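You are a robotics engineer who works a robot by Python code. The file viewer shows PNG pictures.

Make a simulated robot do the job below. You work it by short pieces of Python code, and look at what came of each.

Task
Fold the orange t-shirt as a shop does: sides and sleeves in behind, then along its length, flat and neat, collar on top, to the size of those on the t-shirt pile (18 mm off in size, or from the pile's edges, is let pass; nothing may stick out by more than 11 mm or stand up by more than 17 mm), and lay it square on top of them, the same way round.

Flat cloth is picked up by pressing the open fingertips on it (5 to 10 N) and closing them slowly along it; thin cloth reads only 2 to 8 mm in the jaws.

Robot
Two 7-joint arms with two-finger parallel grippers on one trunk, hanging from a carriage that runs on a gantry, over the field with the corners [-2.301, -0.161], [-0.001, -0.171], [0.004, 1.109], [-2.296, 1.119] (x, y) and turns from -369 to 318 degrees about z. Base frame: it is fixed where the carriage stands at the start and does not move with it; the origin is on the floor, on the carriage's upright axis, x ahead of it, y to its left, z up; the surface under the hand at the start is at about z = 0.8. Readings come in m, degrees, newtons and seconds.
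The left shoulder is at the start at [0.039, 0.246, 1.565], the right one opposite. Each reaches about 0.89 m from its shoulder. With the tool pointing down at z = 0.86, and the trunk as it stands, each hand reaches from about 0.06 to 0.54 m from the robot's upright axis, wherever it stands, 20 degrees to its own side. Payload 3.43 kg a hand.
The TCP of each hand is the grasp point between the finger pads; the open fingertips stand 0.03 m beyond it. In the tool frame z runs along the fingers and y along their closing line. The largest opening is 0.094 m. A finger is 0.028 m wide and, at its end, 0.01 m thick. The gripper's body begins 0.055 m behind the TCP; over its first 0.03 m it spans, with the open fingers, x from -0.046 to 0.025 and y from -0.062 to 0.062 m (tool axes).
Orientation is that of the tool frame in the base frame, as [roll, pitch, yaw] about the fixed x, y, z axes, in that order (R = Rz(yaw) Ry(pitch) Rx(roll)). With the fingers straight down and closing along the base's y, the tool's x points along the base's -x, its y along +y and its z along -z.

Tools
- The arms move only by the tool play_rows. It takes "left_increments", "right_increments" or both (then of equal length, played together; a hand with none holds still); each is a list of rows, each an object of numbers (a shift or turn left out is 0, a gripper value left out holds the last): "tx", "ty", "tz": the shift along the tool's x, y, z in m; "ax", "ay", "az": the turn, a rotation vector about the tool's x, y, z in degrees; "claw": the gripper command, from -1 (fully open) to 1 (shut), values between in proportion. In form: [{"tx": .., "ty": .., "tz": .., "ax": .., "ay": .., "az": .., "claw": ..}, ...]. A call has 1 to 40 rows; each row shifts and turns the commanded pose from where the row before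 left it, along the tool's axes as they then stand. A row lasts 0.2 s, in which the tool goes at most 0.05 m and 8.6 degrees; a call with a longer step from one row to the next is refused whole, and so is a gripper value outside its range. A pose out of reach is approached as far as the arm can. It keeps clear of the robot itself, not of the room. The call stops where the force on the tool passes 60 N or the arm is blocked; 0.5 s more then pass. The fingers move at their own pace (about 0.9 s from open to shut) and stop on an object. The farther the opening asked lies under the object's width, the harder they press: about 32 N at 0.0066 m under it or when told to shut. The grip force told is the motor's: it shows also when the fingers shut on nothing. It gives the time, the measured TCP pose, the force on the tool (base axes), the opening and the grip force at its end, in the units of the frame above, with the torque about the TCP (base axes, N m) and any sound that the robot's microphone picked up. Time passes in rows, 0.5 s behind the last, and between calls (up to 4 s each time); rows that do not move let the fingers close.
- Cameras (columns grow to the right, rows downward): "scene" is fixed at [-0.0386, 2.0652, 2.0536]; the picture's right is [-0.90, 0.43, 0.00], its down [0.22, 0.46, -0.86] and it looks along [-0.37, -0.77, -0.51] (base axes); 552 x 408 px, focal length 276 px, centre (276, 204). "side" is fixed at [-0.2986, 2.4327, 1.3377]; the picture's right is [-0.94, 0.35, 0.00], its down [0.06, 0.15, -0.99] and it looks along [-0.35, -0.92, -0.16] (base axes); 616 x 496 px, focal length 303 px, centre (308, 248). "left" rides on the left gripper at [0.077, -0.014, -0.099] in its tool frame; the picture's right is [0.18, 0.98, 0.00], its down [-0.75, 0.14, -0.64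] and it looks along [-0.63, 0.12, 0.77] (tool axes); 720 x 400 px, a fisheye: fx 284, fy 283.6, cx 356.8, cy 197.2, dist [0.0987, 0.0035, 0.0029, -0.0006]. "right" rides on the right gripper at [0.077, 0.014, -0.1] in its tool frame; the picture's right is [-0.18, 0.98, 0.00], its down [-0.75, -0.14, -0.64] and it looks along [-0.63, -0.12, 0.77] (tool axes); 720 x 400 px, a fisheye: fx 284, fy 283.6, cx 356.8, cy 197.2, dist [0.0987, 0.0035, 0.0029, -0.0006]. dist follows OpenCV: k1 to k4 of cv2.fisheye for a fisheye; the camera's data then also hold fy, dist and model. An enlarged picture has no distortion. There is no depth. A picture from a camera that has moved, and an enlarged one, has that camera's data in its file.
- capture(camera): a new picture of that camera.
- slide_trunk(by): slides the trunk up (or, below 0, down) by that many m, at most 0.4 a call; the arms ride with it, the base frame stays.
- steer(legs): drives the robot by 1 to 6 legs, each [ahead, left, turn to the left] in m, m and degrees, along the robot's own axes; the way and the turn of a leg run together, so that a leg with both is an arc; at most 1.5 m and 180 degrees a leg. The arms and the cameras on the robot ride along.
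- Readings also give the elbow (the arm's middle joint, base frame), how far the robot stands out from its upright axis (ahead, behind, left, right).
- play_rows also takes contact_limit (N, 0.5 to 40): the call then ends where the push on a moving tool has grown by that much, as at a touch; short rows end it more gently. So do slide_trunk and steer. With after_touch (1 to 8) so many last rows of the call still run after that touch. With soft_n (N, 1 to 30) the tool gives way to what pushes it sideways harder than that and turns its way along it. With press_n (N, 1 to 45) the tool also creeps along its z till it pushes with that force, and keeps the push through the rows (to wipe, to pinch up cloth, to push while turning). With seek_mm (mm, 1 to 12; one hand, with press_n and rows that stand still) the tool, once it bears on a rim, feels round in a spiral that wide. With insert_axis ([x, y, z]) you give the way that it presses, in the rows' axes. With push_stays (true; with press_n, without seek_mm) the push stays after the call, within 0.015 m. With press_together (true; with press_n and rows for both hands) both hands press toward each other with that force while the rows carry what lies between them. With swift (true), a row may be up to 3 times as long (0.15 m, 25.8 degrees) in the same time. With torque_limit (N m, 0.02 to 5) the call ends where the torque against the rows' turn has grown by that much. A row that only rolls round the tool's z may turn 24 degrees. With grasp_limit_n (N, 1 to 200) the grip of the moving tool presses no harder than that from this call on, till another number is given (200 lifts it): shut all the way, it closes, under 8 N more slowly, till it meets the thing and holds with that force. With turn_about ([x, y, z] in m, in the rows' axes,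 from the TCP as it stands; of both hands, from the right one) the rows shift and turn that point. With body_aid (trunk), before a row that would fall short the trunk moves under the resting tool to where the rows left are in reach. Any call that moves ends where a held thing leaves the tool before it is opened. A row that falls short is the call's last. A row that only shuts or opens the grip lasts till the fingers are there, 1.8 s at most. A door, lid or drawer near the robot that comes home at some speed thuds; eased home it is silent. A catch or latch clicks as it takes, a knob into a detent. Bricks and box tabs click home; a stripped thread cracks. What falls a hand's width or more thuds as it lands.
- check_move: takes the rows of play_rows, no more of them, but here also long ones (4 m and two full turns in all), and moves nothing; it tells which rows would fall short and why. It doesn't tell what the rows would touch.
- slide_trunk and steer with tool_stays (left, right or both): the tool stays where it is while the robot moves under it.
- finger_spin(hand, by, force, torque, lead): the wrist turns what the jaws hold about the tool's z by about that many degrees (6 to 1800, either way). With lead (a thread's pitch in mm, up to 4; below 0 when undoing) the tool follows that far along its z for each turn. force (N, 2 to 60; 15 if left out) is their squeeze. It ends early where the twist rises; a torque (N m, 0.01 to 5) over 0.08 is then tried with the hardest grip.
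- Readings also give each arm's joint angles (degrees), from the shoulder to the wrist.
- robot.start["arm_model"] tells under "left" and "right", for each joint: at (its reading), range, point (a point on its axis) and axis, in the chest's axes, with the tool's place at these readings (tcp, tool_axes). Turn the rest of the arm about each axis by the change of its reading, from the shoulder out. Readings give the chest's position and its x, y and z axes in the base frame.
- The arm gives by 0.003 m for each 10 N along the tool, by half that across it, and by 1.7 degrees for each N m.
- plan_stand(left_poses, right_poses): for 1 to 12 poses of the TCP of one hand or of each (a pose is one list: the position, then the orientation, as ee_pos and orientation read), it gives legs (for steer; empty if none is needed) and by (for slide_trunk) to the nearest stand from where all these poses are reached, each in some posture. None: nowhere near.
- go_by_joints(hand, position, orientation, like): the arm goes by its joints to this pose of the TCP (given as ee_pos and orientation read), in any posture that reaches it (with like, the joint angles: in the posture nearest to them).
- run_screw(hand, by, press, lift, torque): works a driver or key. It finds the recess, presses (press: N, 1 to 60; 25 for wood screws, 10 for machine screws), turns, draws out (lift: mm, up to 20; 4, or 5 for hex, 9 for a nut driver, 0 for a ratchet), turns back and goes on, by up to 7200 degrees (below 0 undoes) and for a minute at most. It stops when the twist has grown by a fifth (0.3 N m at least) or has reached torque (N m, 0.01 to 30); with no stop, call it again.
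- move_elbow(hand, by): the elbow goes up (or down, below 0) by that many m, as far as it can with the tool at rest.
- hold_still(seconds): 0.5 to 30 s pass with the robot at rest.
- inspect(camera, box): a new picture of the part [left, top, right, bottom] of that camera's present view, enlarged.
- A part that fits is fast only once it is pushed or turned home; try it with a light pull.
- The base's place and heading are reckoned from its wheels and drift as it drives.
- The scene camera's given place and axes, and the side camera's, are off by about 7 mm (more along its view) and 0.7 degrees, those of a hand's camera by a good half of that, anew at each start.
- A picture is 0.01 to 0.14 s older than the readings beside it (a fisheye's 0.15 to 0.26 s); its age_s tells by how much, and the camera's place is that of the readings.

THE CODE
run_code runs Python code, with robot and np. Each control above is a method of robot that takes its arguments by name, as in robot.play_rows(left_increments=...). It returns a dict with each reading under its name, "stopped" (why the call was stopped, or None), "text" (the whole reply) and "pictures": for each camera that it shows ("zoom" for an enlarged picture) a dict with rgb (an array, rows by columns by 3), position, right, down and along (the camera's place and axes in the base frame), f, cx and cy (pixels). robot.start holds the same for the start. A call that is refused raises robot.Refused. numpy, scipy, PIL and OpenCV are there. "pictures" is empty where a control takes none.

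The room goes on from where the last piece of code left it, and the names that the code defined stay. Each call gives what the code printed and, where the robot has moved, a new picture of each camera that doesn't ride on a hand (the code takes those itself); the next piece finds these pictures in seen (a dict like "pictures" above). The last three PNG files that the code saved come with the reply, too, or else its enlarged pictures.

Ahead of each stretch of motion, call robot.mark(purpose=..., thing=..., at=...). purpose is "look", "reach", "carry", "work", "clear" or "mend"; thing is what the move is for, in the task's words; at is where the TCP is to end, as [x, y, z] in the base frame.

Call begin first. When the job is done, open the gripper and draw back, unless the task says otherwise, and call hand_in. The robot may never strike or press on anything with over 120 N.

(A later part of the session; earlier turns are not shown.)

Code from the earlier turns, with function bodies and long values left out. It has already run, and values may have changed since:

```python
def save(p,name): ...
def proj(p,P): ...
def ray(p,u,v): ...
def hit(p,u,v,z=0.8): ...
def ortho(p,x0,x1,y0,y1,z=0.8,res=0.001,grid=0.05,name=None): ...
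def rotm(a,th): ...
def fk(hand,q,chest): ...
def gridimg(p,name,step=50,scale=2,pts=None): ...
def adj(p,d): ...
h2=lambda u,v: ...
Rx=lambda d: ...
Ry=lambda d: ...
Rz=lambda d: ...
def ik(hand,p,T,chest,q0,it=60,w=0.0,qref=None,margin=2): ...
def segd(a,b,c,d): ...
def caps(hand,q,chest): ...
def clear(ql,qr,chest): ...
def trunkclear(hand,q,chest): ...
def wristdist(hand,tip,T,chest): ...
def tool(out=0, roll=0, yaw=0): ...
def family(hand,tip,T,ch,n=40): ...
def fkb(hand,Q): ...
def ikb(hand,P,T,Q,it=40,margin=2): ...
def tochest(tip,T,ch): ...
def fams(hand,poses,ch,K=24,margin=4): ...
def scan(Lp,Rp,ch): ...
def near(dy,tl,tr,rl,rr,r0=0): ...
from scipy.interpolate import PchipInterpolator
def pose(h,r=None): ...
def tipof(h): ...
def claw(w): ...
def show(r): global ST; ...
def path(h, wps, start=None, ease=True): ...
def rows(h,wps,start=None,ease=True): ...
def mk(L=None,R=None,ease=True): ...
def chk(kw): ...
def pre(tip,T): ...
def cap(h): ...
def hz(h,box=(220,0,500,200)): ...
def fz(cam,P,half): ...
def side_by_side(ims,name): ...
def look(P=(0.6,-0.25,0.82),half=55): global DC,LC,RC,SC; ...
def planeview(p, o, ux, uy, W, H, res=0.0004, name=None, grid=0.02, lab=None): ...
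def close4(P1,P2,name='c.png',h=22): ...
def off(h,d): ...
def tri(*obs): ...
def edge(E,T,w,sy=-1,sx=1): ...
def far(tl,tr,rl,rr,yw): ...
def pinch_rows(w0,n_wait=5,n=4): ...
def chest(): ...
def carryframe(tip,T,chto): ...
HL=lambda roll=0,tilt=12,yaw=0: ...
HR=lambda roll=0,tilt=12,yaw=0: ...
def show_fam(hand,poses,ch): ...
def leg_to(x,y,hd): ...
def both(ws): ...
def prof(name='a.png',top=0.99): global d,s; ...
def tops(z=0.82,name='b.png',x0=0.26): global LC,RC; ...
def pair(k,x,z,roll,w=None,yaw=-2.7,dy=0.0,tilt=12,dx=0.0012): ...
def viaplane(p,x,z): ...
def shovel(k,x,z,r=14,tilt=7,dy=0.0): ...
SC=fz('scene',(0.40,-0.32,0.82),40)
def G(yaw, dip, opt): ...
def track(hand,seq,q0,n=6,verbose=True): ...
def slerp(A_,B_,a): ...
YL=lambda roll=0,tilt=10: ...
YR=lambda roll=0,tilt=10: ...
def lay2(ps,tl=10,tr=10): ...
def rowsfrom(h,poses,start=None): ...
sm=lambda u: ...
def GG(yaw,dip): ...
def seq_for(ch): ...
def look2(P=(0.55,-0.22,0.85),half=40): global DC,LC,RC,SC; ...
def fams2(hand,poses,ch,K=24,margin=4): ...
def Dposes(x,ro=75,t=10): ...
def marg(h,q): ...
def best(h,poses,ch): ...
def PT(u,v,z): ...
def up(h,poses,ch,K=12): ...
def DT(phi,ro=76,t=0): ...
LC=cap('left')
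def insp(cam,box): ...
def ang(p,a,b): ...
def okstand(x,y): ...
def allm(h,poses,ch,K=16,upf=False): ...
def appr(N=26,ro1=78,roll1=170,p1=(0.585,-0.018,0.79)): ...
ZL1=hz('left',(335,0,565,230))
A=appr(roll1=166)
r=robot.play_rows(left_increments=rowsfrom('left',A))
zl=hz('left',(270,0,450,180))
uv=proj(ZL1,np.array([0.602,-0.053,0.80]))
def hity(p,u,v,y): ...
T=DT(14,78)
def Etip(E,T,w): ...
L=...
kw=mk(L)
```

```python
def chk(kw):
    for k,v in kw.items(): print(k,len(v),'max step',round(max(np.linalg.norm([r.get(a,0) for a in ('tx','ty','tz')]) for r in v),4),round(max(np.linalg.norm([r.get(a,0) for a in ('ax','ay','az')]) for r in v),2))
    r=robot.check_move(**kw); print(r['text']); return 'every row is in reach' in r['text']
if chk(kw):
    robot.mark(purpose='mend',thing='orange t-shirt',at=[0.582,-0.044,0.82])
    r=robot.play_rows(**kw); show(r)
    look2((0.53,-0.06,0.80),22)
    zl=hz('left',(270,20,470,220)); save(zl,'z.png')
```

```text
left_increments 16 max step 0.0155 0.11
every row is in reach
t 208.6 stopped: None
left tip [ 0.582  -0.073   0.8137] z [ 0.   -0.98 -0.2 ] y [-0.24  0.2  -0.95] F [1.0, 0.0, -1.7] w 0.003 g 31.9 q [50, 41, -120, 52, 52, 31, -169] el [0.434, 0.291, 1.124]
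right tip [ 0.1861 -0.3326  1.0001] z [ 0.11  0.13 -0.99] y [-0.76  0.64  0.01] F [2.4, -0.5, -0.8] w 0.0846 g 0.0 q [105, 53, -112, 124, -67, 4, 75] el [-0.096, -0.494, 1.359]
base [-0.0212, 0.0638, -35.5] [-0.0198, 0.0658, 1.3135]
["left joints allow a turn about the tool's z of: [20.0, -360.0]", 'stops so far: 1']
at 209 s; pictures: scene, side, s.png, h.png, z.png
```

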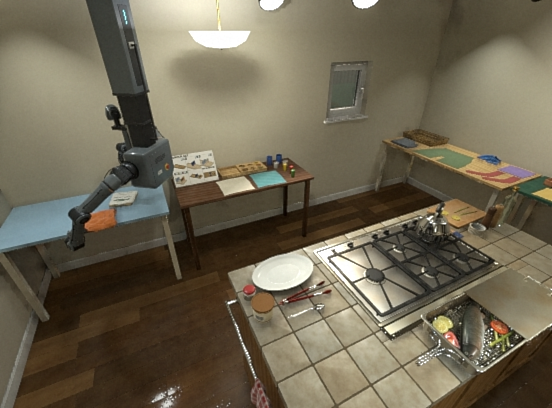

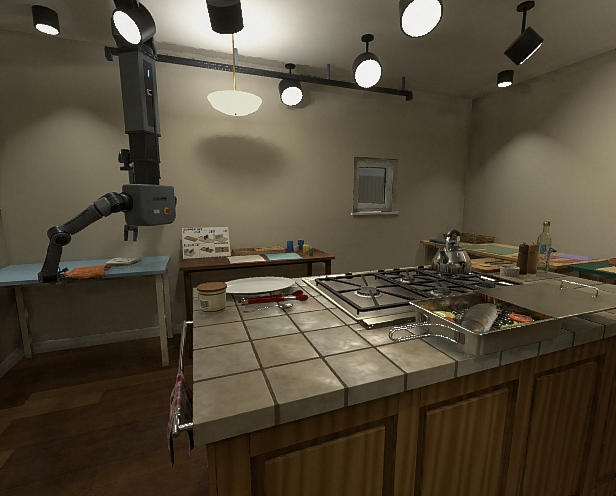

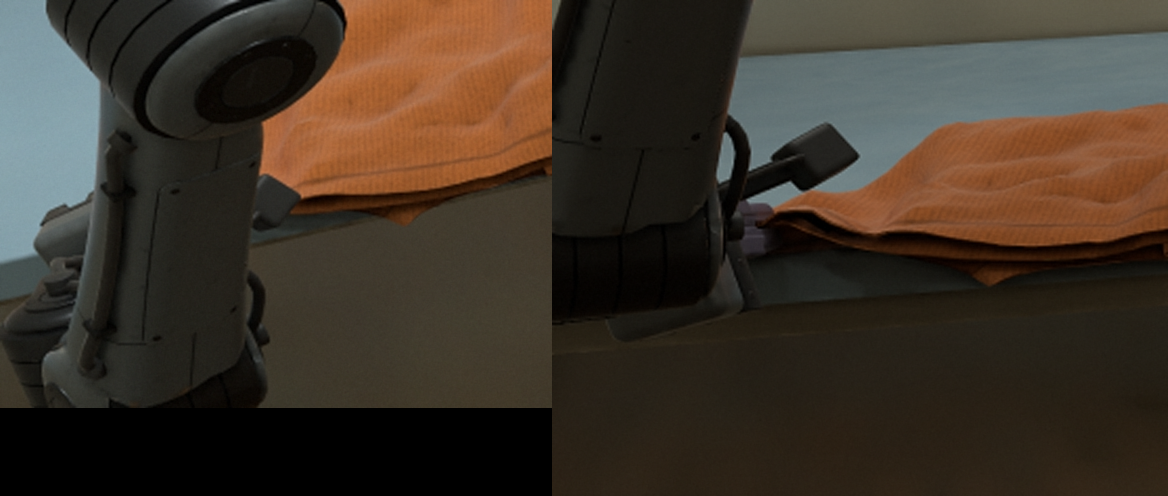

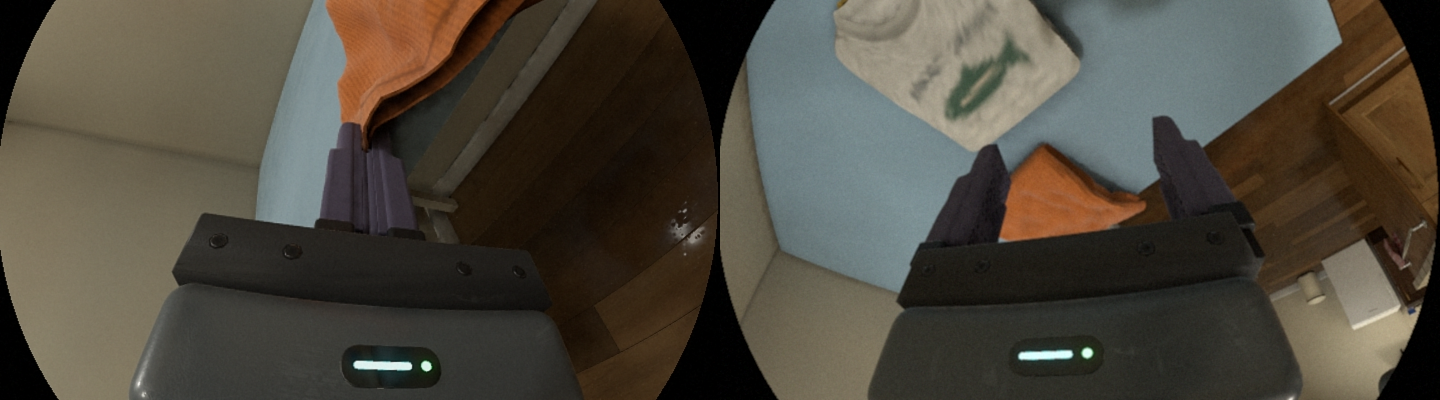

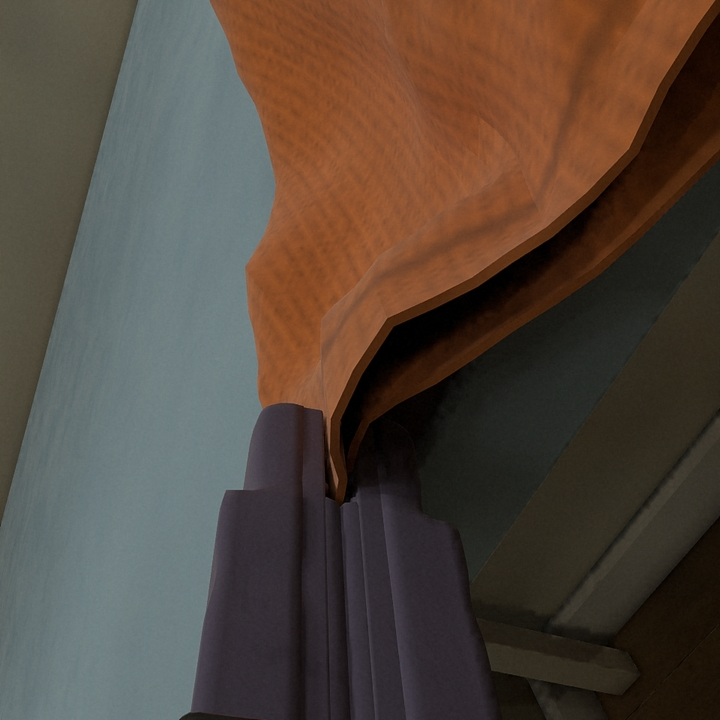

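```python
ph=[14,50,90,135,165,180]; PX=PchipInterpolator(ph,[[0.582,-0.073,0.8137],[0.565,-0.072,0.838],[0.536,-0.071,0.854],[0.497,-0.071,0.856],[0.464,-0.072,0.844],[0.445,-0.073,0.834]])
N=26; seq=[]
for k in range(1,N+1):
    u=k/N; f=14+166*(0.6*u+0.4*sm(u)); seq.append((PX(f),DT(f,78),None))
kw={'left_increments':rowsfrom('left',seq)}
if chk(kw):
    robot.mark(purpose='mend',thing='orange t-shirt',at=[0.445,-0.044,0.84])
    r=robot.play_rows(**kw); show(r)
    look2((0.46,-0.13,0.82),26)
    zl=hz('left',(240,0,500,220)); save(zl,'z.png')
```

```text
left_increments 26 max step 0.0078 7.65
every row is in reach
t 214.2 stopped: None
left tip [ 0.4452 -0.073   0.8343] z [ 0.   -0.98 -0.21] y [-0.   -0.21  0.98] F [1.3, 0.0, -1.6] w 0.0028 g 32.3 q [34, 56, -95, 91, 28, 22, -38] el [0.405, 0.389, 1.133]
right tip [ 0.1859 -0.3326  1.0001] z [ 0.11  0.13 -0.99] y [-0.76  0.64  0.01] F [2.4, -0.9, -0.2] w 0.0846 g 0.0 q [105, 53, -112, 124, -67, 4, 75] el [-0.096, -0.493, 1.359]
base [-0.0212, 0.0638, -35.5] [-0.0199, 0.0658, 1.3129]
["left joints allow a turn about the tool's z of: [150.0, -270.0]", 'stops so far: 1']
at 215 s; pictures: scene, side, s.png, h.png, z.png
```

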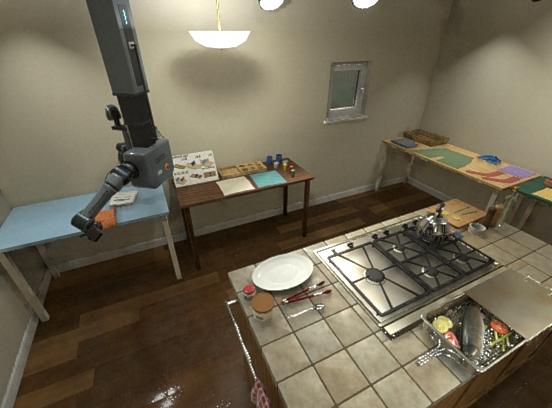

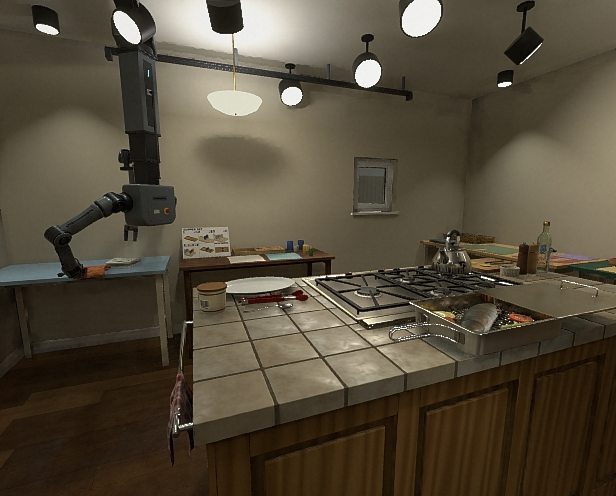

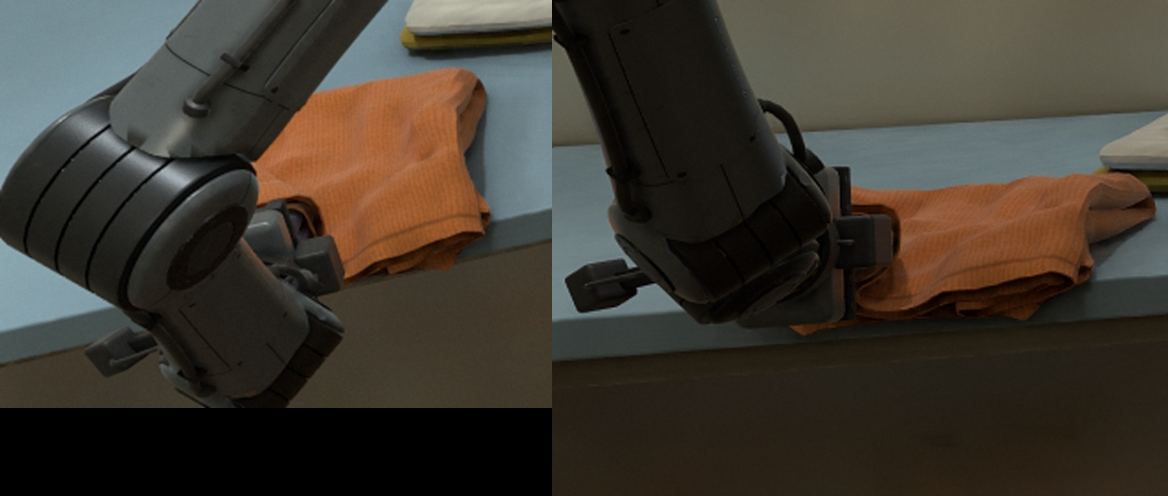

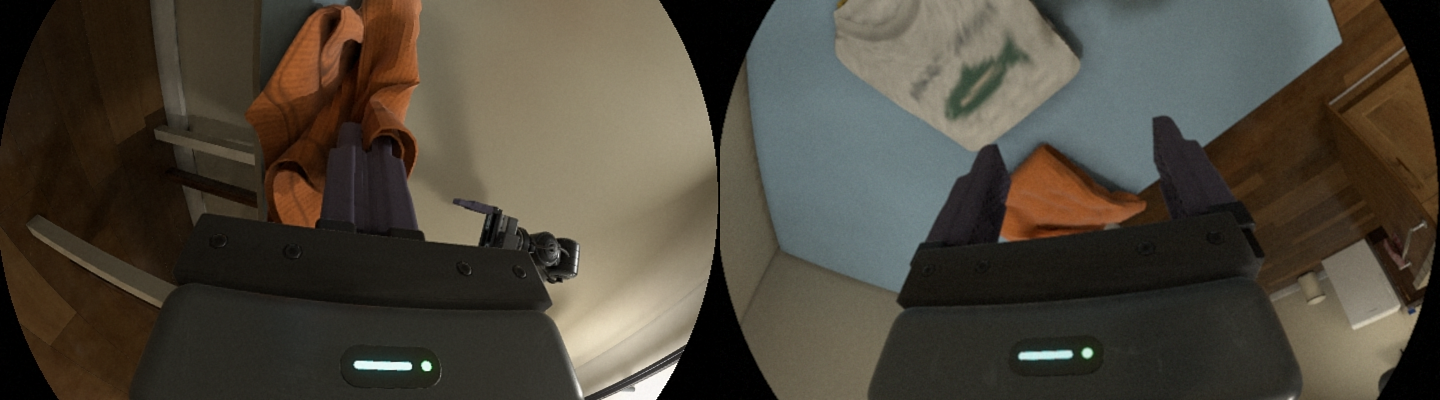

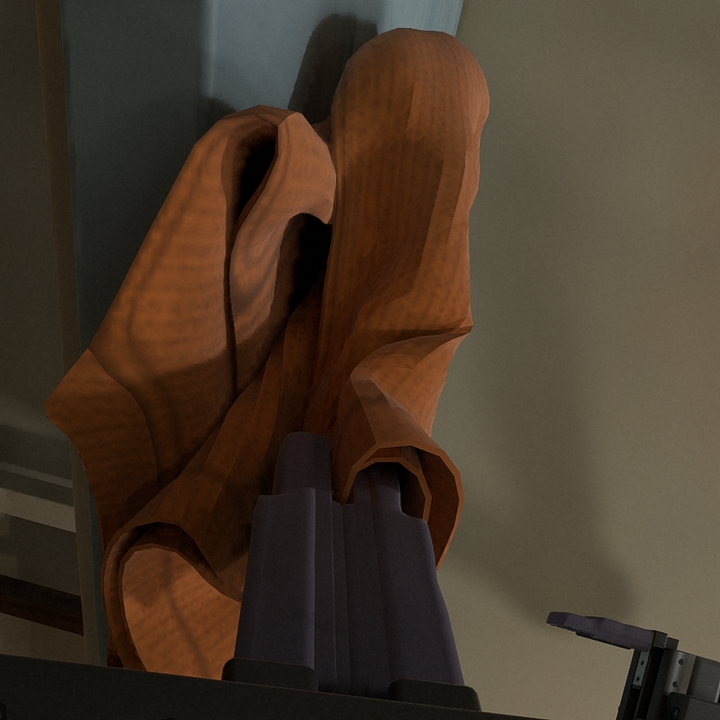

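```python
zr=hz('right',(270,130,440,250)); save(zr,'z.png')
ortho(zr,0.28,0.62,-0.33,-0.03,z=0.825,res=0.0005,name='o2.png')
planeview(LC,(0.56,-0.048,0.89),(-1,0,0),(0,0,-1),0.22,0.13,res=0.00025,name='p.png',grid=0.01)
```

```text
at 219 s; pictures: z.png, o2.png, p.png
```

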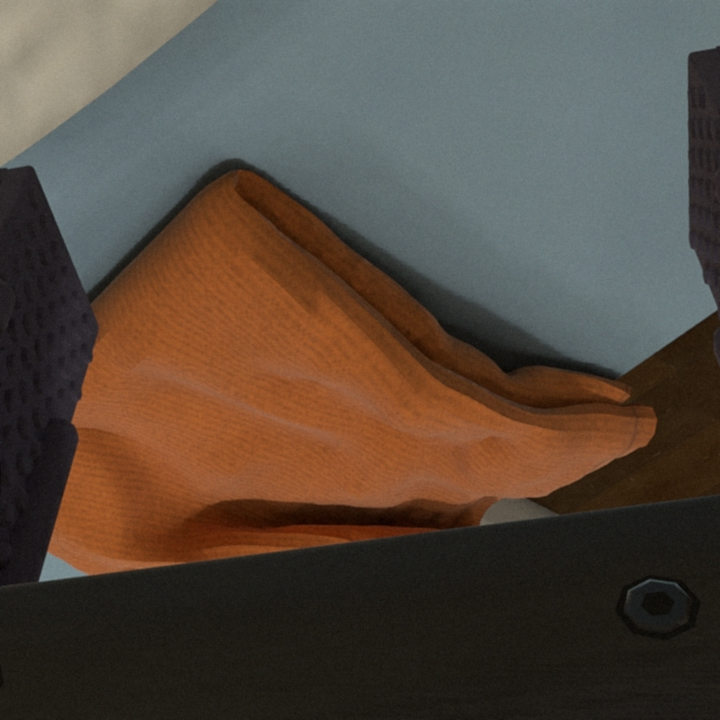

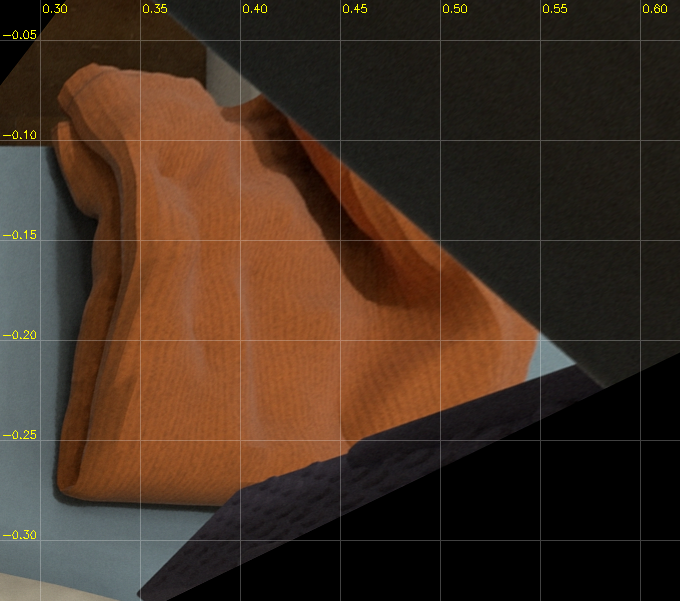

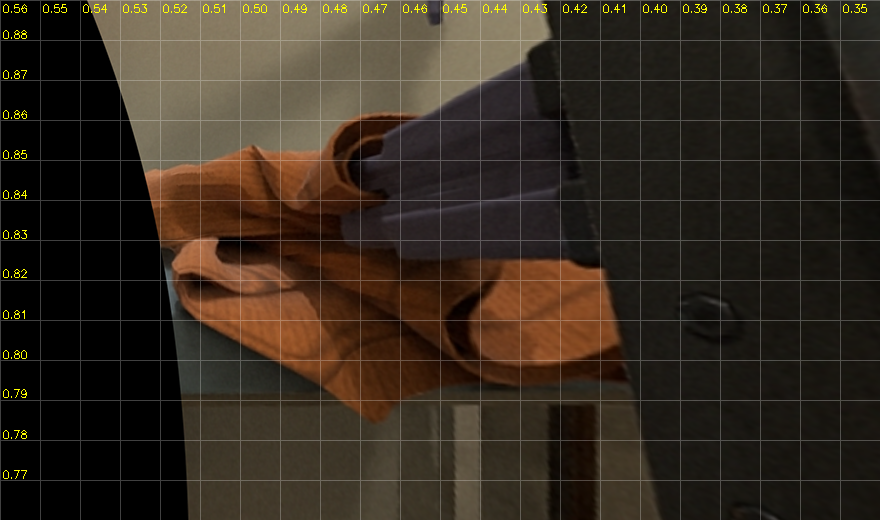

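```python
ks=[0,5,10,15,20,24]; W=np.array([[0.445,-0.073,0.834,180],[0.485,-0.072,0.840,165],[0.522,-0.072,0.846,130],[0.553,-0.072,0.842,88],[0.576,-0.072,0.828,46],[0.585,-0.071,0.813,14]])
f=PchipInterpolator(ks,W); seq=[(f(k)[:3],DT(f(k)[3],78),None) for k in range(1,25)]
kw={'left_increments':rowsfrom('left',seq)}
mxr=max(np.linalg.norm([r['ax'],r['ay'],r['az']]) for r in kw['left_increments'])
if mxr>8.5:
    seq=[(f(k)[:3],DT(f(k)[3],78),None) for k in np.linspace(0,24,27)[1:]]; kw={'left_increments':rowsfrom('left',seq)}
if chk(kw):
    robot.mark(purpose='mend',thing='orange t-shirt',at=[0.585,-0.042,0.82])
    r=robot.play_rows(**kw); show(r)
    look2((0.46,-0.13,0.82),26)
    planeview(LC,(0.66,-0.050,0.88),(-1,0,0),(0,0,-1),0.20,0.13,res=0.00025,name='p.png',grid=0.01)
```

```text
left_increments 26 max step 0.0076 7.98
every row is in reach
t 227.6 stopped: None
left tip [ 0.5847 -0.0711  0.8132] z [-0.   -0.98 -0.21] y [-0.24  0.2  -0.95] F [0.4, -0.6, 0.0] w 0.0028 g 32.0 q [51, 40, -125, 50, 56, 30, -165] el [0.436, 0.284, 1.124]
right tip [ 0.1861 -0.3326  1.0001] z [ 0.11  0.13 -0.99] y [-0.76  0.64  0.01] F [3.5, 0.3, 0.1] w 0.0846 g 0.0 q [105, 53, -112, 124, -67, 4, 75] el [-0.096, -0.493, 1.359]
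base [-0.0212, 0.0638, -35.5] [-0.0198, 0.0658, 1.3127]
["left joints allow a turn about the tool's z of: [20.0, -360.0]", 'stops so far: 1']
at 228 s; pictures: scene, side, s.png, h.png, p.png
```

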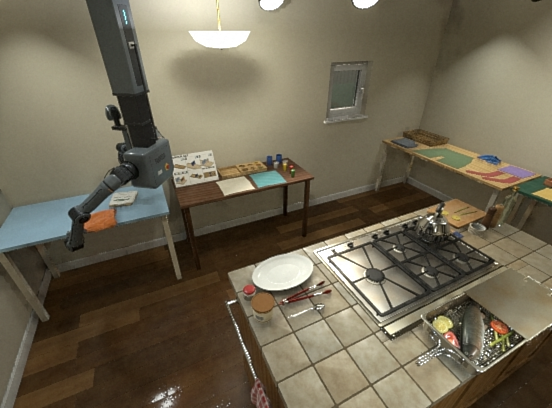

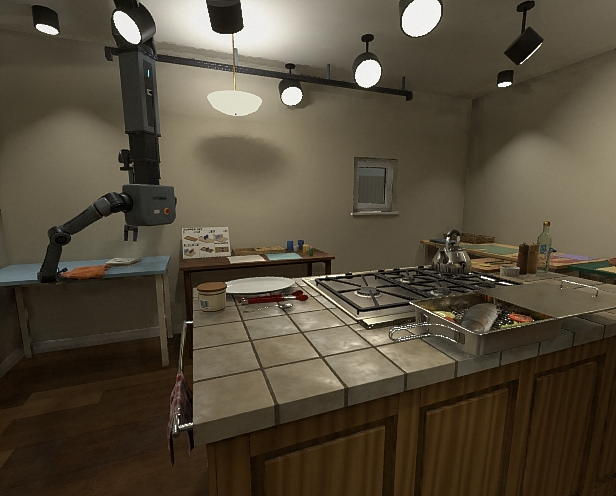

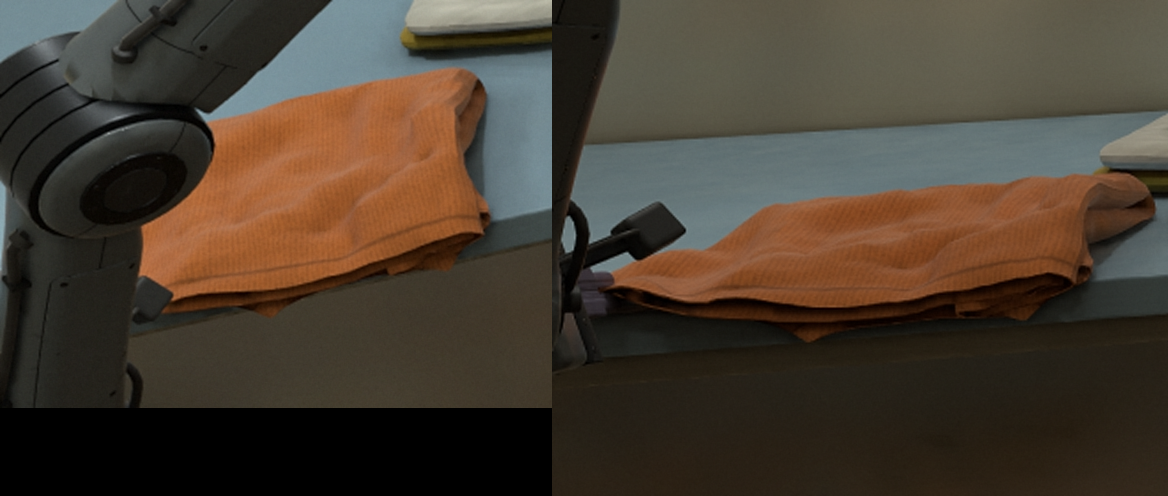

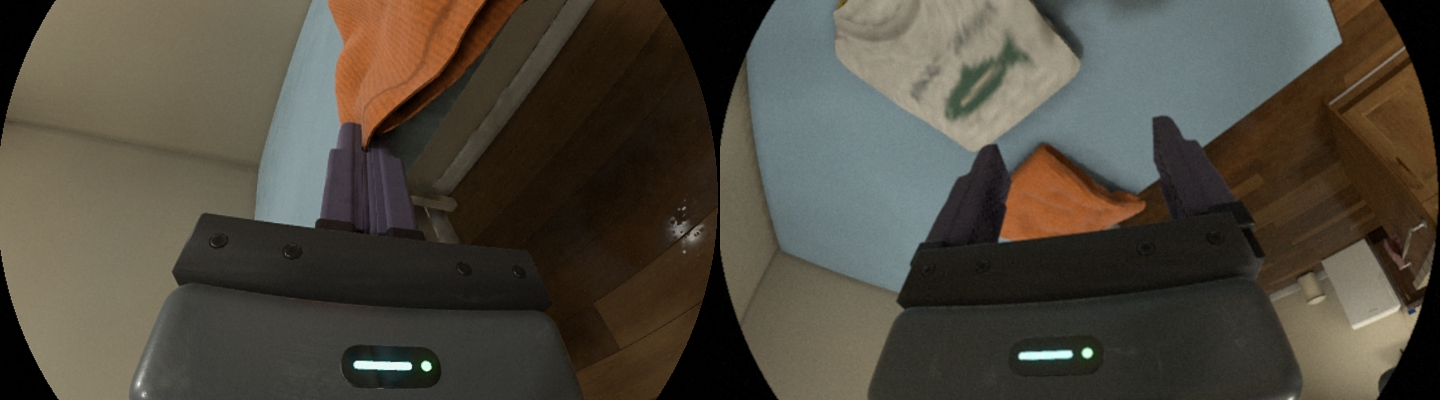

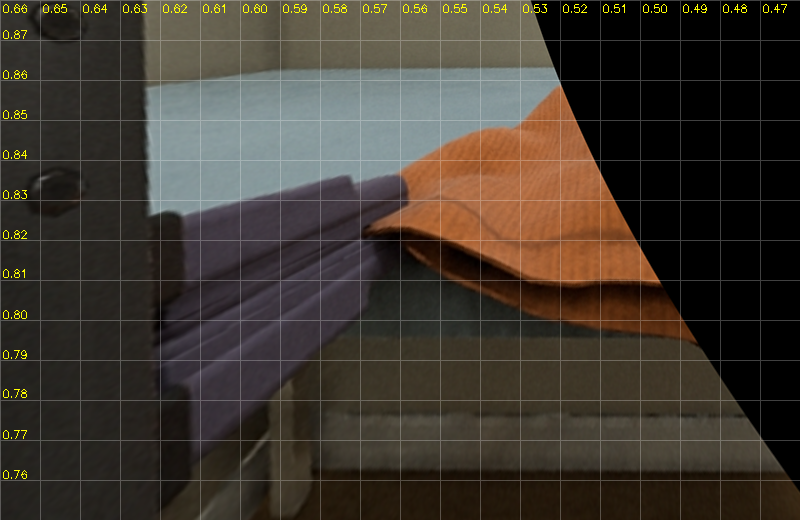

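```python
T=DT(14,78); tp=tipof('left')
L=[(1,tp,T,0.02),(4,[0.586,-0.070,0.804],T,0.05),(5,[0.583,-0.070,0.803],T,0.05),(10,Etip((0.538,-0.068,0.779),T,0.05),T,0.05),(13,Etip((0.540,-0.069,0.798),T,0.03),T,0.024),(15,Etip((0.540,-0.072,0.807),T,0.016),T,0.016)]
kw=mk(L); kw['left_increments']+=[{'claw':1.0},{'claw':1.0}]
if chk(kw):
    robot.mark(purpose='mend',thing='orange t-shirt',at=[0.542,-0.044,0.82])
    r=robot.play_rows(**kw); show(r)
    look2((0.46,-0.13,0.82),26)
    zl=hz('left',(270,20,470,220)); save(zl,'z.png')
```

```text
left_increments 17 max step 0.0106 0.28
every row is in reach
t 232.3 stopped: None
left tip [ 0.542  -0.0731  0.8145] z [ 0.   -0.98 -0.21] y [-0.24  0.2  -0.95] F [0.5, 1.0, -2.2] w 0.0053 g 32.4 q [54, 43, -130, 64, 55, 23, -172] el [0.444, 0.298, 1.141]
right tip [ 0.1861 -0.3326  1.0001] z [ 0.11  0.13 -0.99] y [-0.76  0.64  0.01] F [3.4, 0.4, 0.0] w 0.0846 g 0.0 q [105, 53, -112, 124, -67, 4, 75] el [-0.096, -0.493, 1.359]
base [-0.0212, 0.0638, -35.5] [-0.0198, 0.0658, 1.3126]
["left joints allow a turn about the tool's z of: [10.0, -360.0]", 'stops so far: 1']
at 233 s; pictures: scene, side, s.png, h.png, z.png
```

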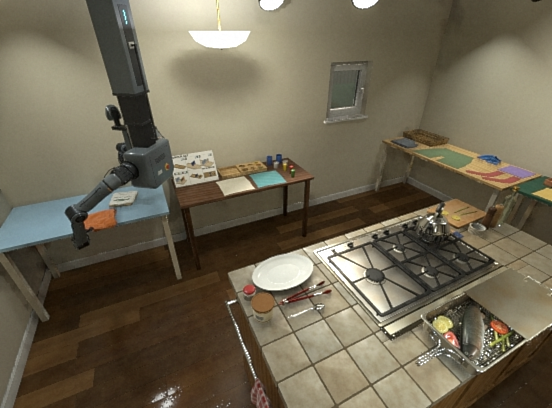

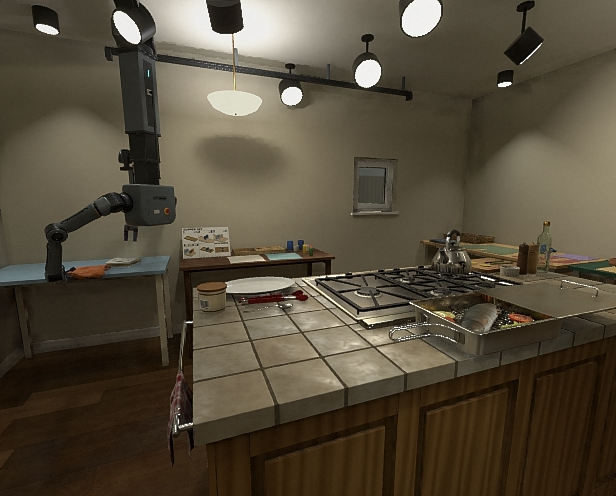

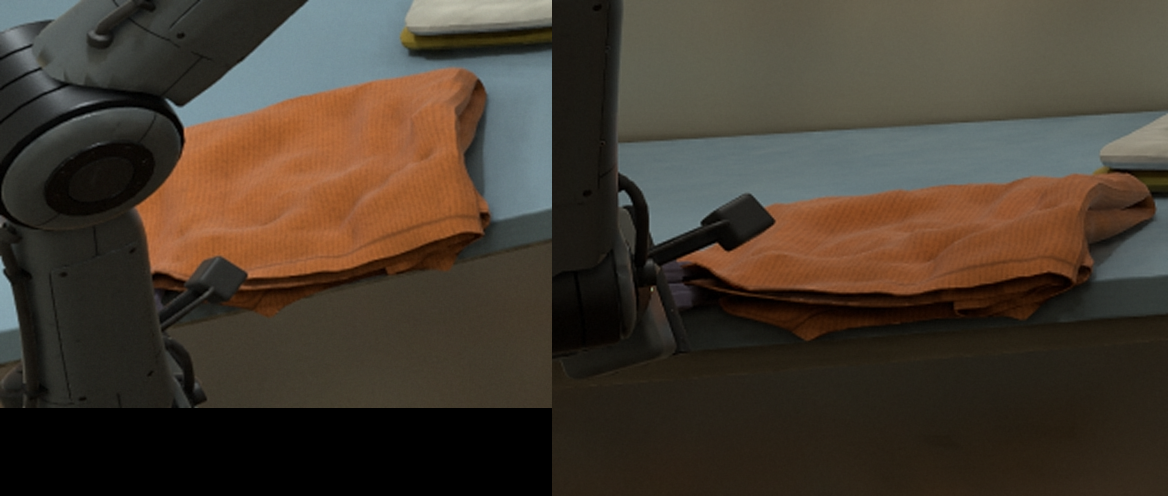

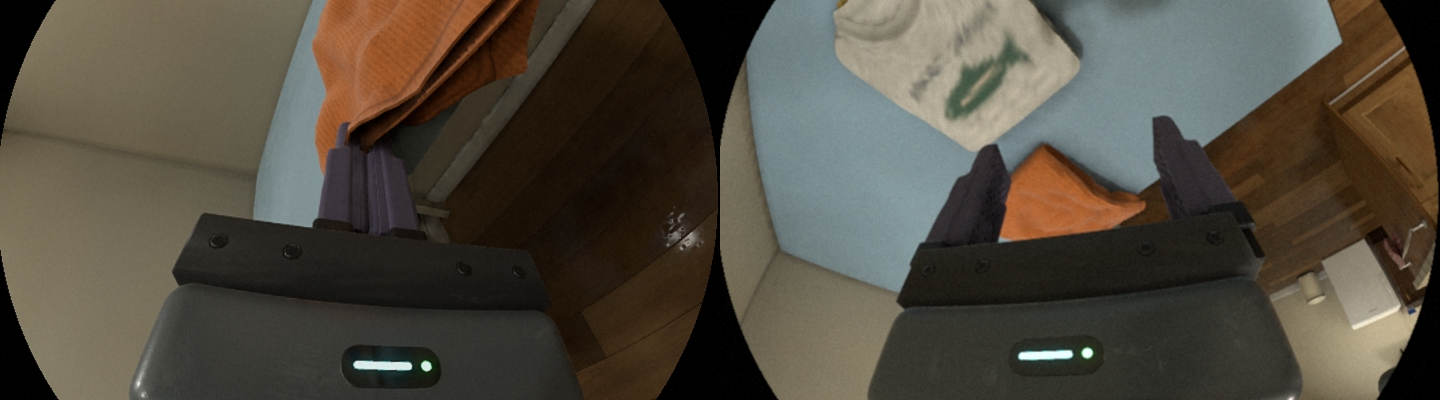

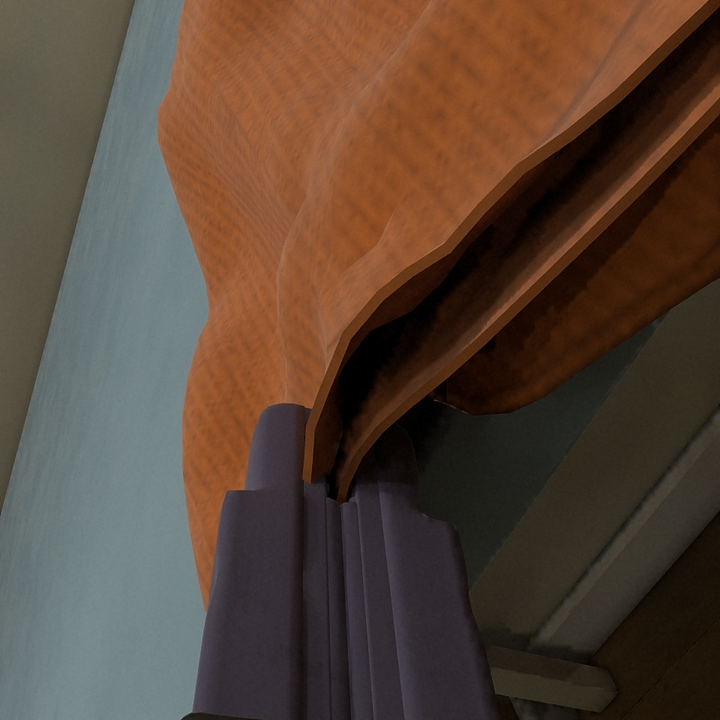

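```python
ph=[14,50,90,130,165,180]
TK=PchipInterpolator(ph,[[0.542,-0.073,0.8145,78],[0.521,-0.082,0.870,70],[0.482,-0.100,0.916,58],[0.462,-0.094,0.902,61],[0.474,-0.079,0.860,72],[0.484,-0.073,0.835,78]])
N=18; seq=[]
for k in range(1,N+1):
    u=k/N; f_=14+(112-14)*(0.6*u+0.4*sm(u)); v=TK(f_); seq.append((v[:3],DT(f_,v[3]),None))
kw={'left_increments':rowsfrom('left',seq)}
if chk(kw):
    robot.mark(purpose='mend',thing='orange t-shirt',at=[0.484,-0.044,0.841])
    r=robot.play_rows(**kw); show(r)
    look2((0.46,-0.13,0.84),26)
    zl=hz('left',(220,0,520,230)); save(zl,'z.png')
```

```text
left_increments 18 max step 0.0138 7.02
every row is in reach
t 237.3 stopped: None
left tip [ 0.4675 -0.098   0.9109] z [ 0.01 -0.86 -0.51] y [-0.93 -0.2   0.32] F [0.5, -0.9, -1.4] w 0.0028 g 31.6 q [70, 63, -116, 110, 6, -2, -94] el [0.458, 0.382, 1.24]
right tip [ 0.1861 -0.3325  1.0001] z [ 0.11  0.13 -0.99] y [-0.76  0.64  0.01] F [3.0, 3.1, -0.2] w 0.0846 g 0.2 q [105, 53, -112, 124, -67, 4, 75] el [-0.096, -0.493, 1.359]
base [-0.0212, 0.0638, -35.5] [-0.0198, 0.0658, 1.3127]
["left joints allow a turn about the tool's z of: [80.0, -270.0]", 'stops so far: 1']
at 237 s; pictures: scene, side, s.png, h.png, z.png
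```

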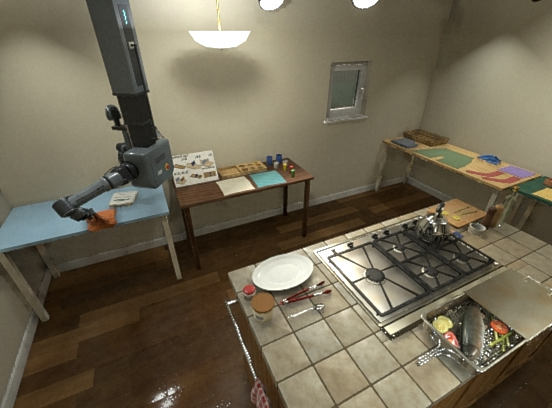

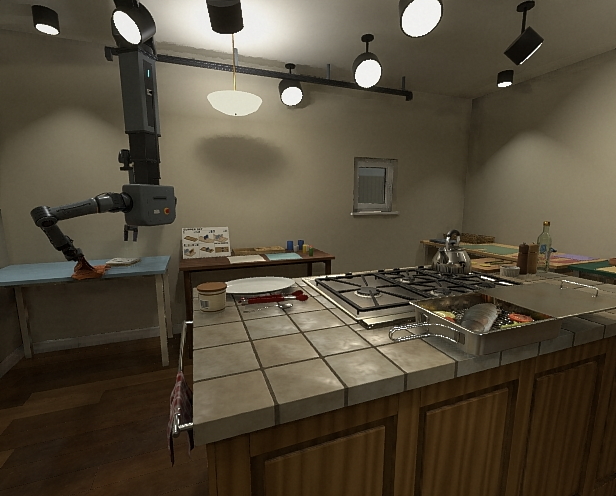

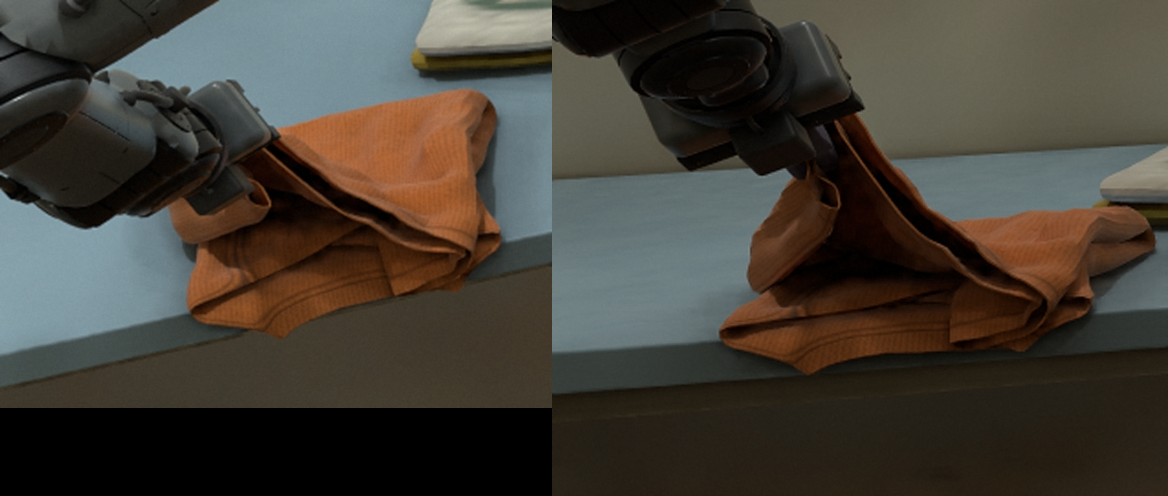

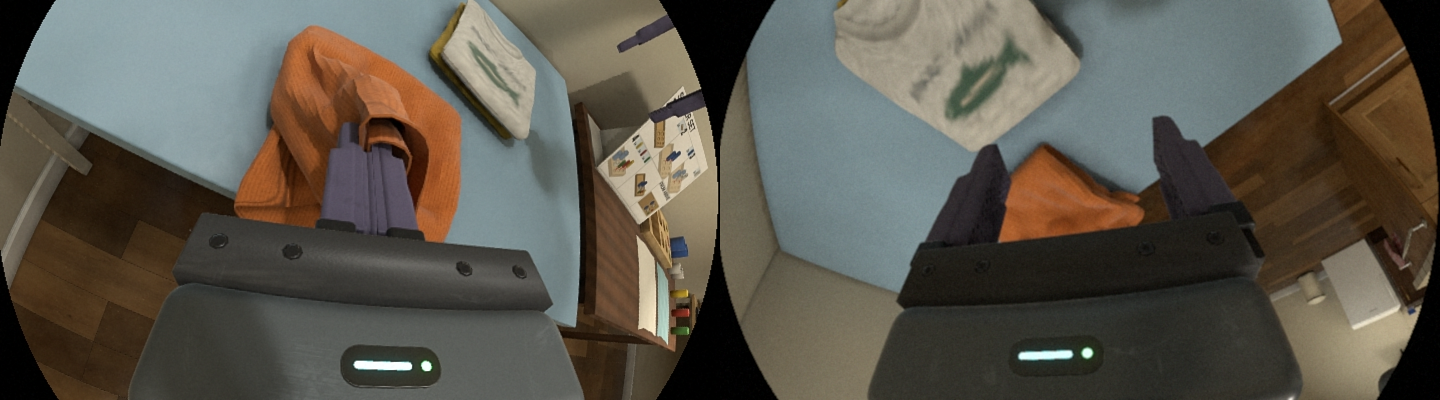

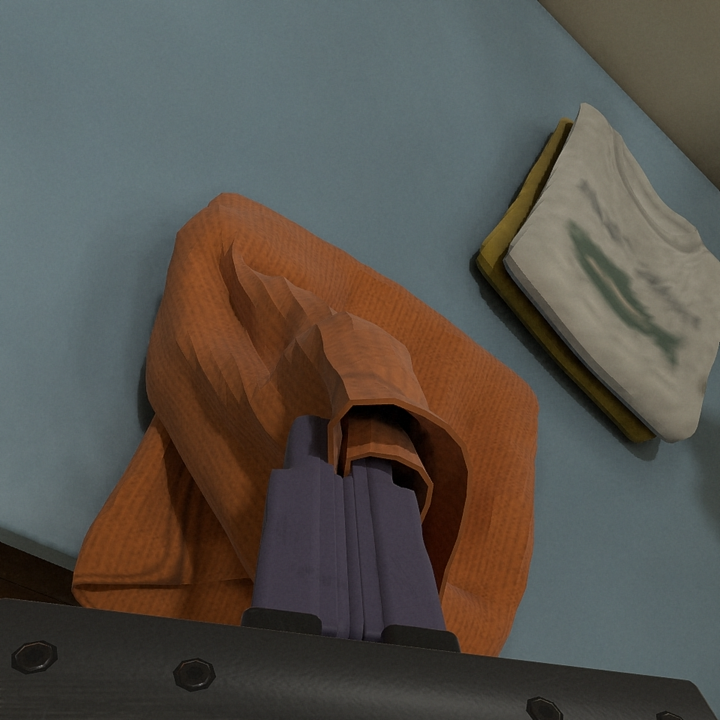

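```python
a=fz('scene',(0.47,-0.13,0.85),14); b=fz('side',(0.47,-0.13,0.85),15)
side_by_side([a['rgb'],b['rgb']],'s.png')
print('tip',tri((SC,268,207),(DC,283,207)))
print('belly low',tri((SC,186,243),(DC,205,292),(zl,158,415)))
print('belly out',tri((SC,171,210),(DC,196,255),(zl,148,355)))
print('fold corner',hit(zl,222,193,0.825),hit(zl,178,232,0.82))
print('shoulder +x',tri((SC,188,308),(DC,168,335),(zl,72,587)))
ortho(zl,0.30,0.62,-0.33,-0.03,z=0.82,res=0.0005,name='o.png')
```

```text
tip (array([ 0.4452, -0.0469,  0.8839]), [[-0.2, -0.1], [0.1, -0.1]])
belly low (array([ 0.5149, -0.147 ,  0.8153]), [[15.0, -5.7], [14.5, -5.6], [-2.0, -0.3]])
belly out (array([ 0.5267, -0.1566,  0.8366]), [[2.2, 0.6], [3.1, -2.1], [-0.3, -0.1]])
fold corner [ 0.53256602 -0.26521141  0.825     ] [ 0.54130317 -0.23433218  0.82      ]
shoulder +x (array([ 0.5148, -0.0687,  0.8044]), [[8.6, -1.0], [10.0, -4.0], [-1.3, -0.2]])
at 237 s; pictures: s.png, o.png
```

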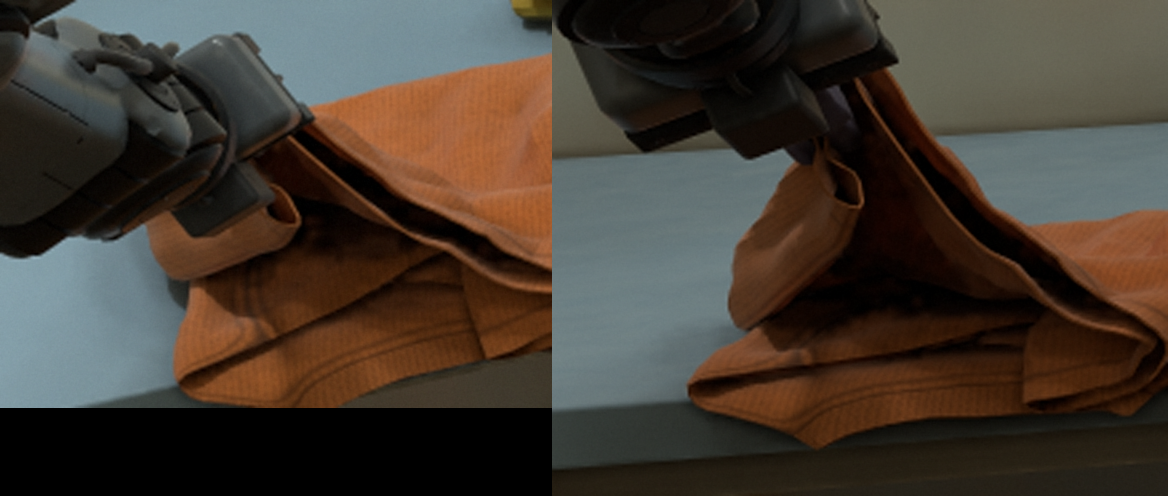

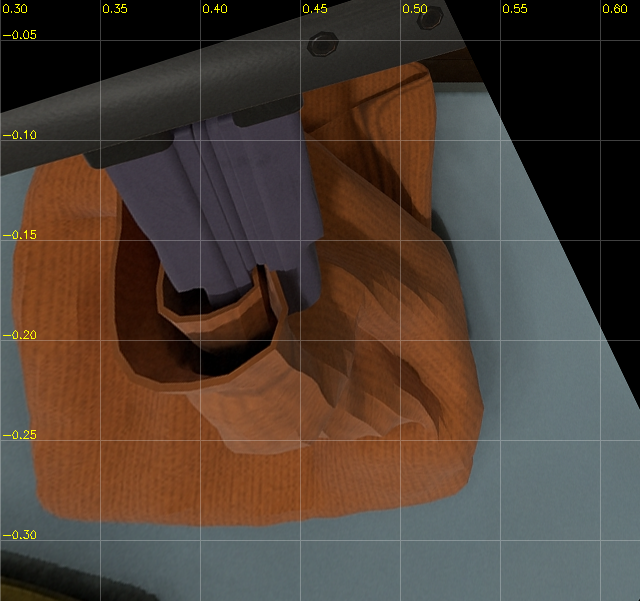

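```python
N=12; seq=[]; Fp=np.array([0.51,-0.275,0.815])
for k in range(1,N+1):
    s=sm(k/N); el=np.radians(28.5+(50-28.5)*s); rad=0.2015+0.012*s
    seq.append(([0.4675+0.005*s,Fp[1]+rad*np.cos(el),Fp[2]+rad*np.sin(el)],DT(112+45*s,59-17*s),None))
kw={'left_increments':rowsfrom('left',seq)}; print(seq[-1][0])
if chk(kw):
    robot.mark(purpose='mend',thing='orange t-shirt',at=[0.472,-0.118,1.0])
    r=robot.play_rows(**kw); show(r)
    look2((0.45,-0.14,0.87),24)
    zl=hz('left',(200,0,500,230)); save(zl,'z.png')
```

```text
[0.47250000000000003, np.float64(-0.13776484533192385), np.float64(0.9785504886059018)]
left_increments 12 max step 0.0109 5.96
every row is in reach
t 240.2 stopped: None
left tip [ 0.4725 -0.1382  0.9777] z [-0.   -0.67 -0.75] y [-0.39 -0.69  0.61] F [0.5, 0.1, -1.0] w 0.0028 g 31.9 q [85, 55, -105, 114, -31, -9, -28] el [0.483, 0.332, 1.285]
right tip [ 0.1861 -0.3327  1.0002] z [ 0.11  0.13 -0.99] y [-0.76  0.64  0.01] F [1.4, 2.1, -1.2] w 0.0846 g 0.0 q [105, 53, -112, 124, -67, 4, 75] el [-0.096, -0.493, 1.359]
base [-0.0212, 0.0638, -35.5] [-0.0198, 0.0657, 1.3128]
["left joints allow a turn about the tool's z of: [150.0, -210.0]", 'stops so far: 1']
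at 240 s; pictures: scene, side, s.png, h.png, z.png
```

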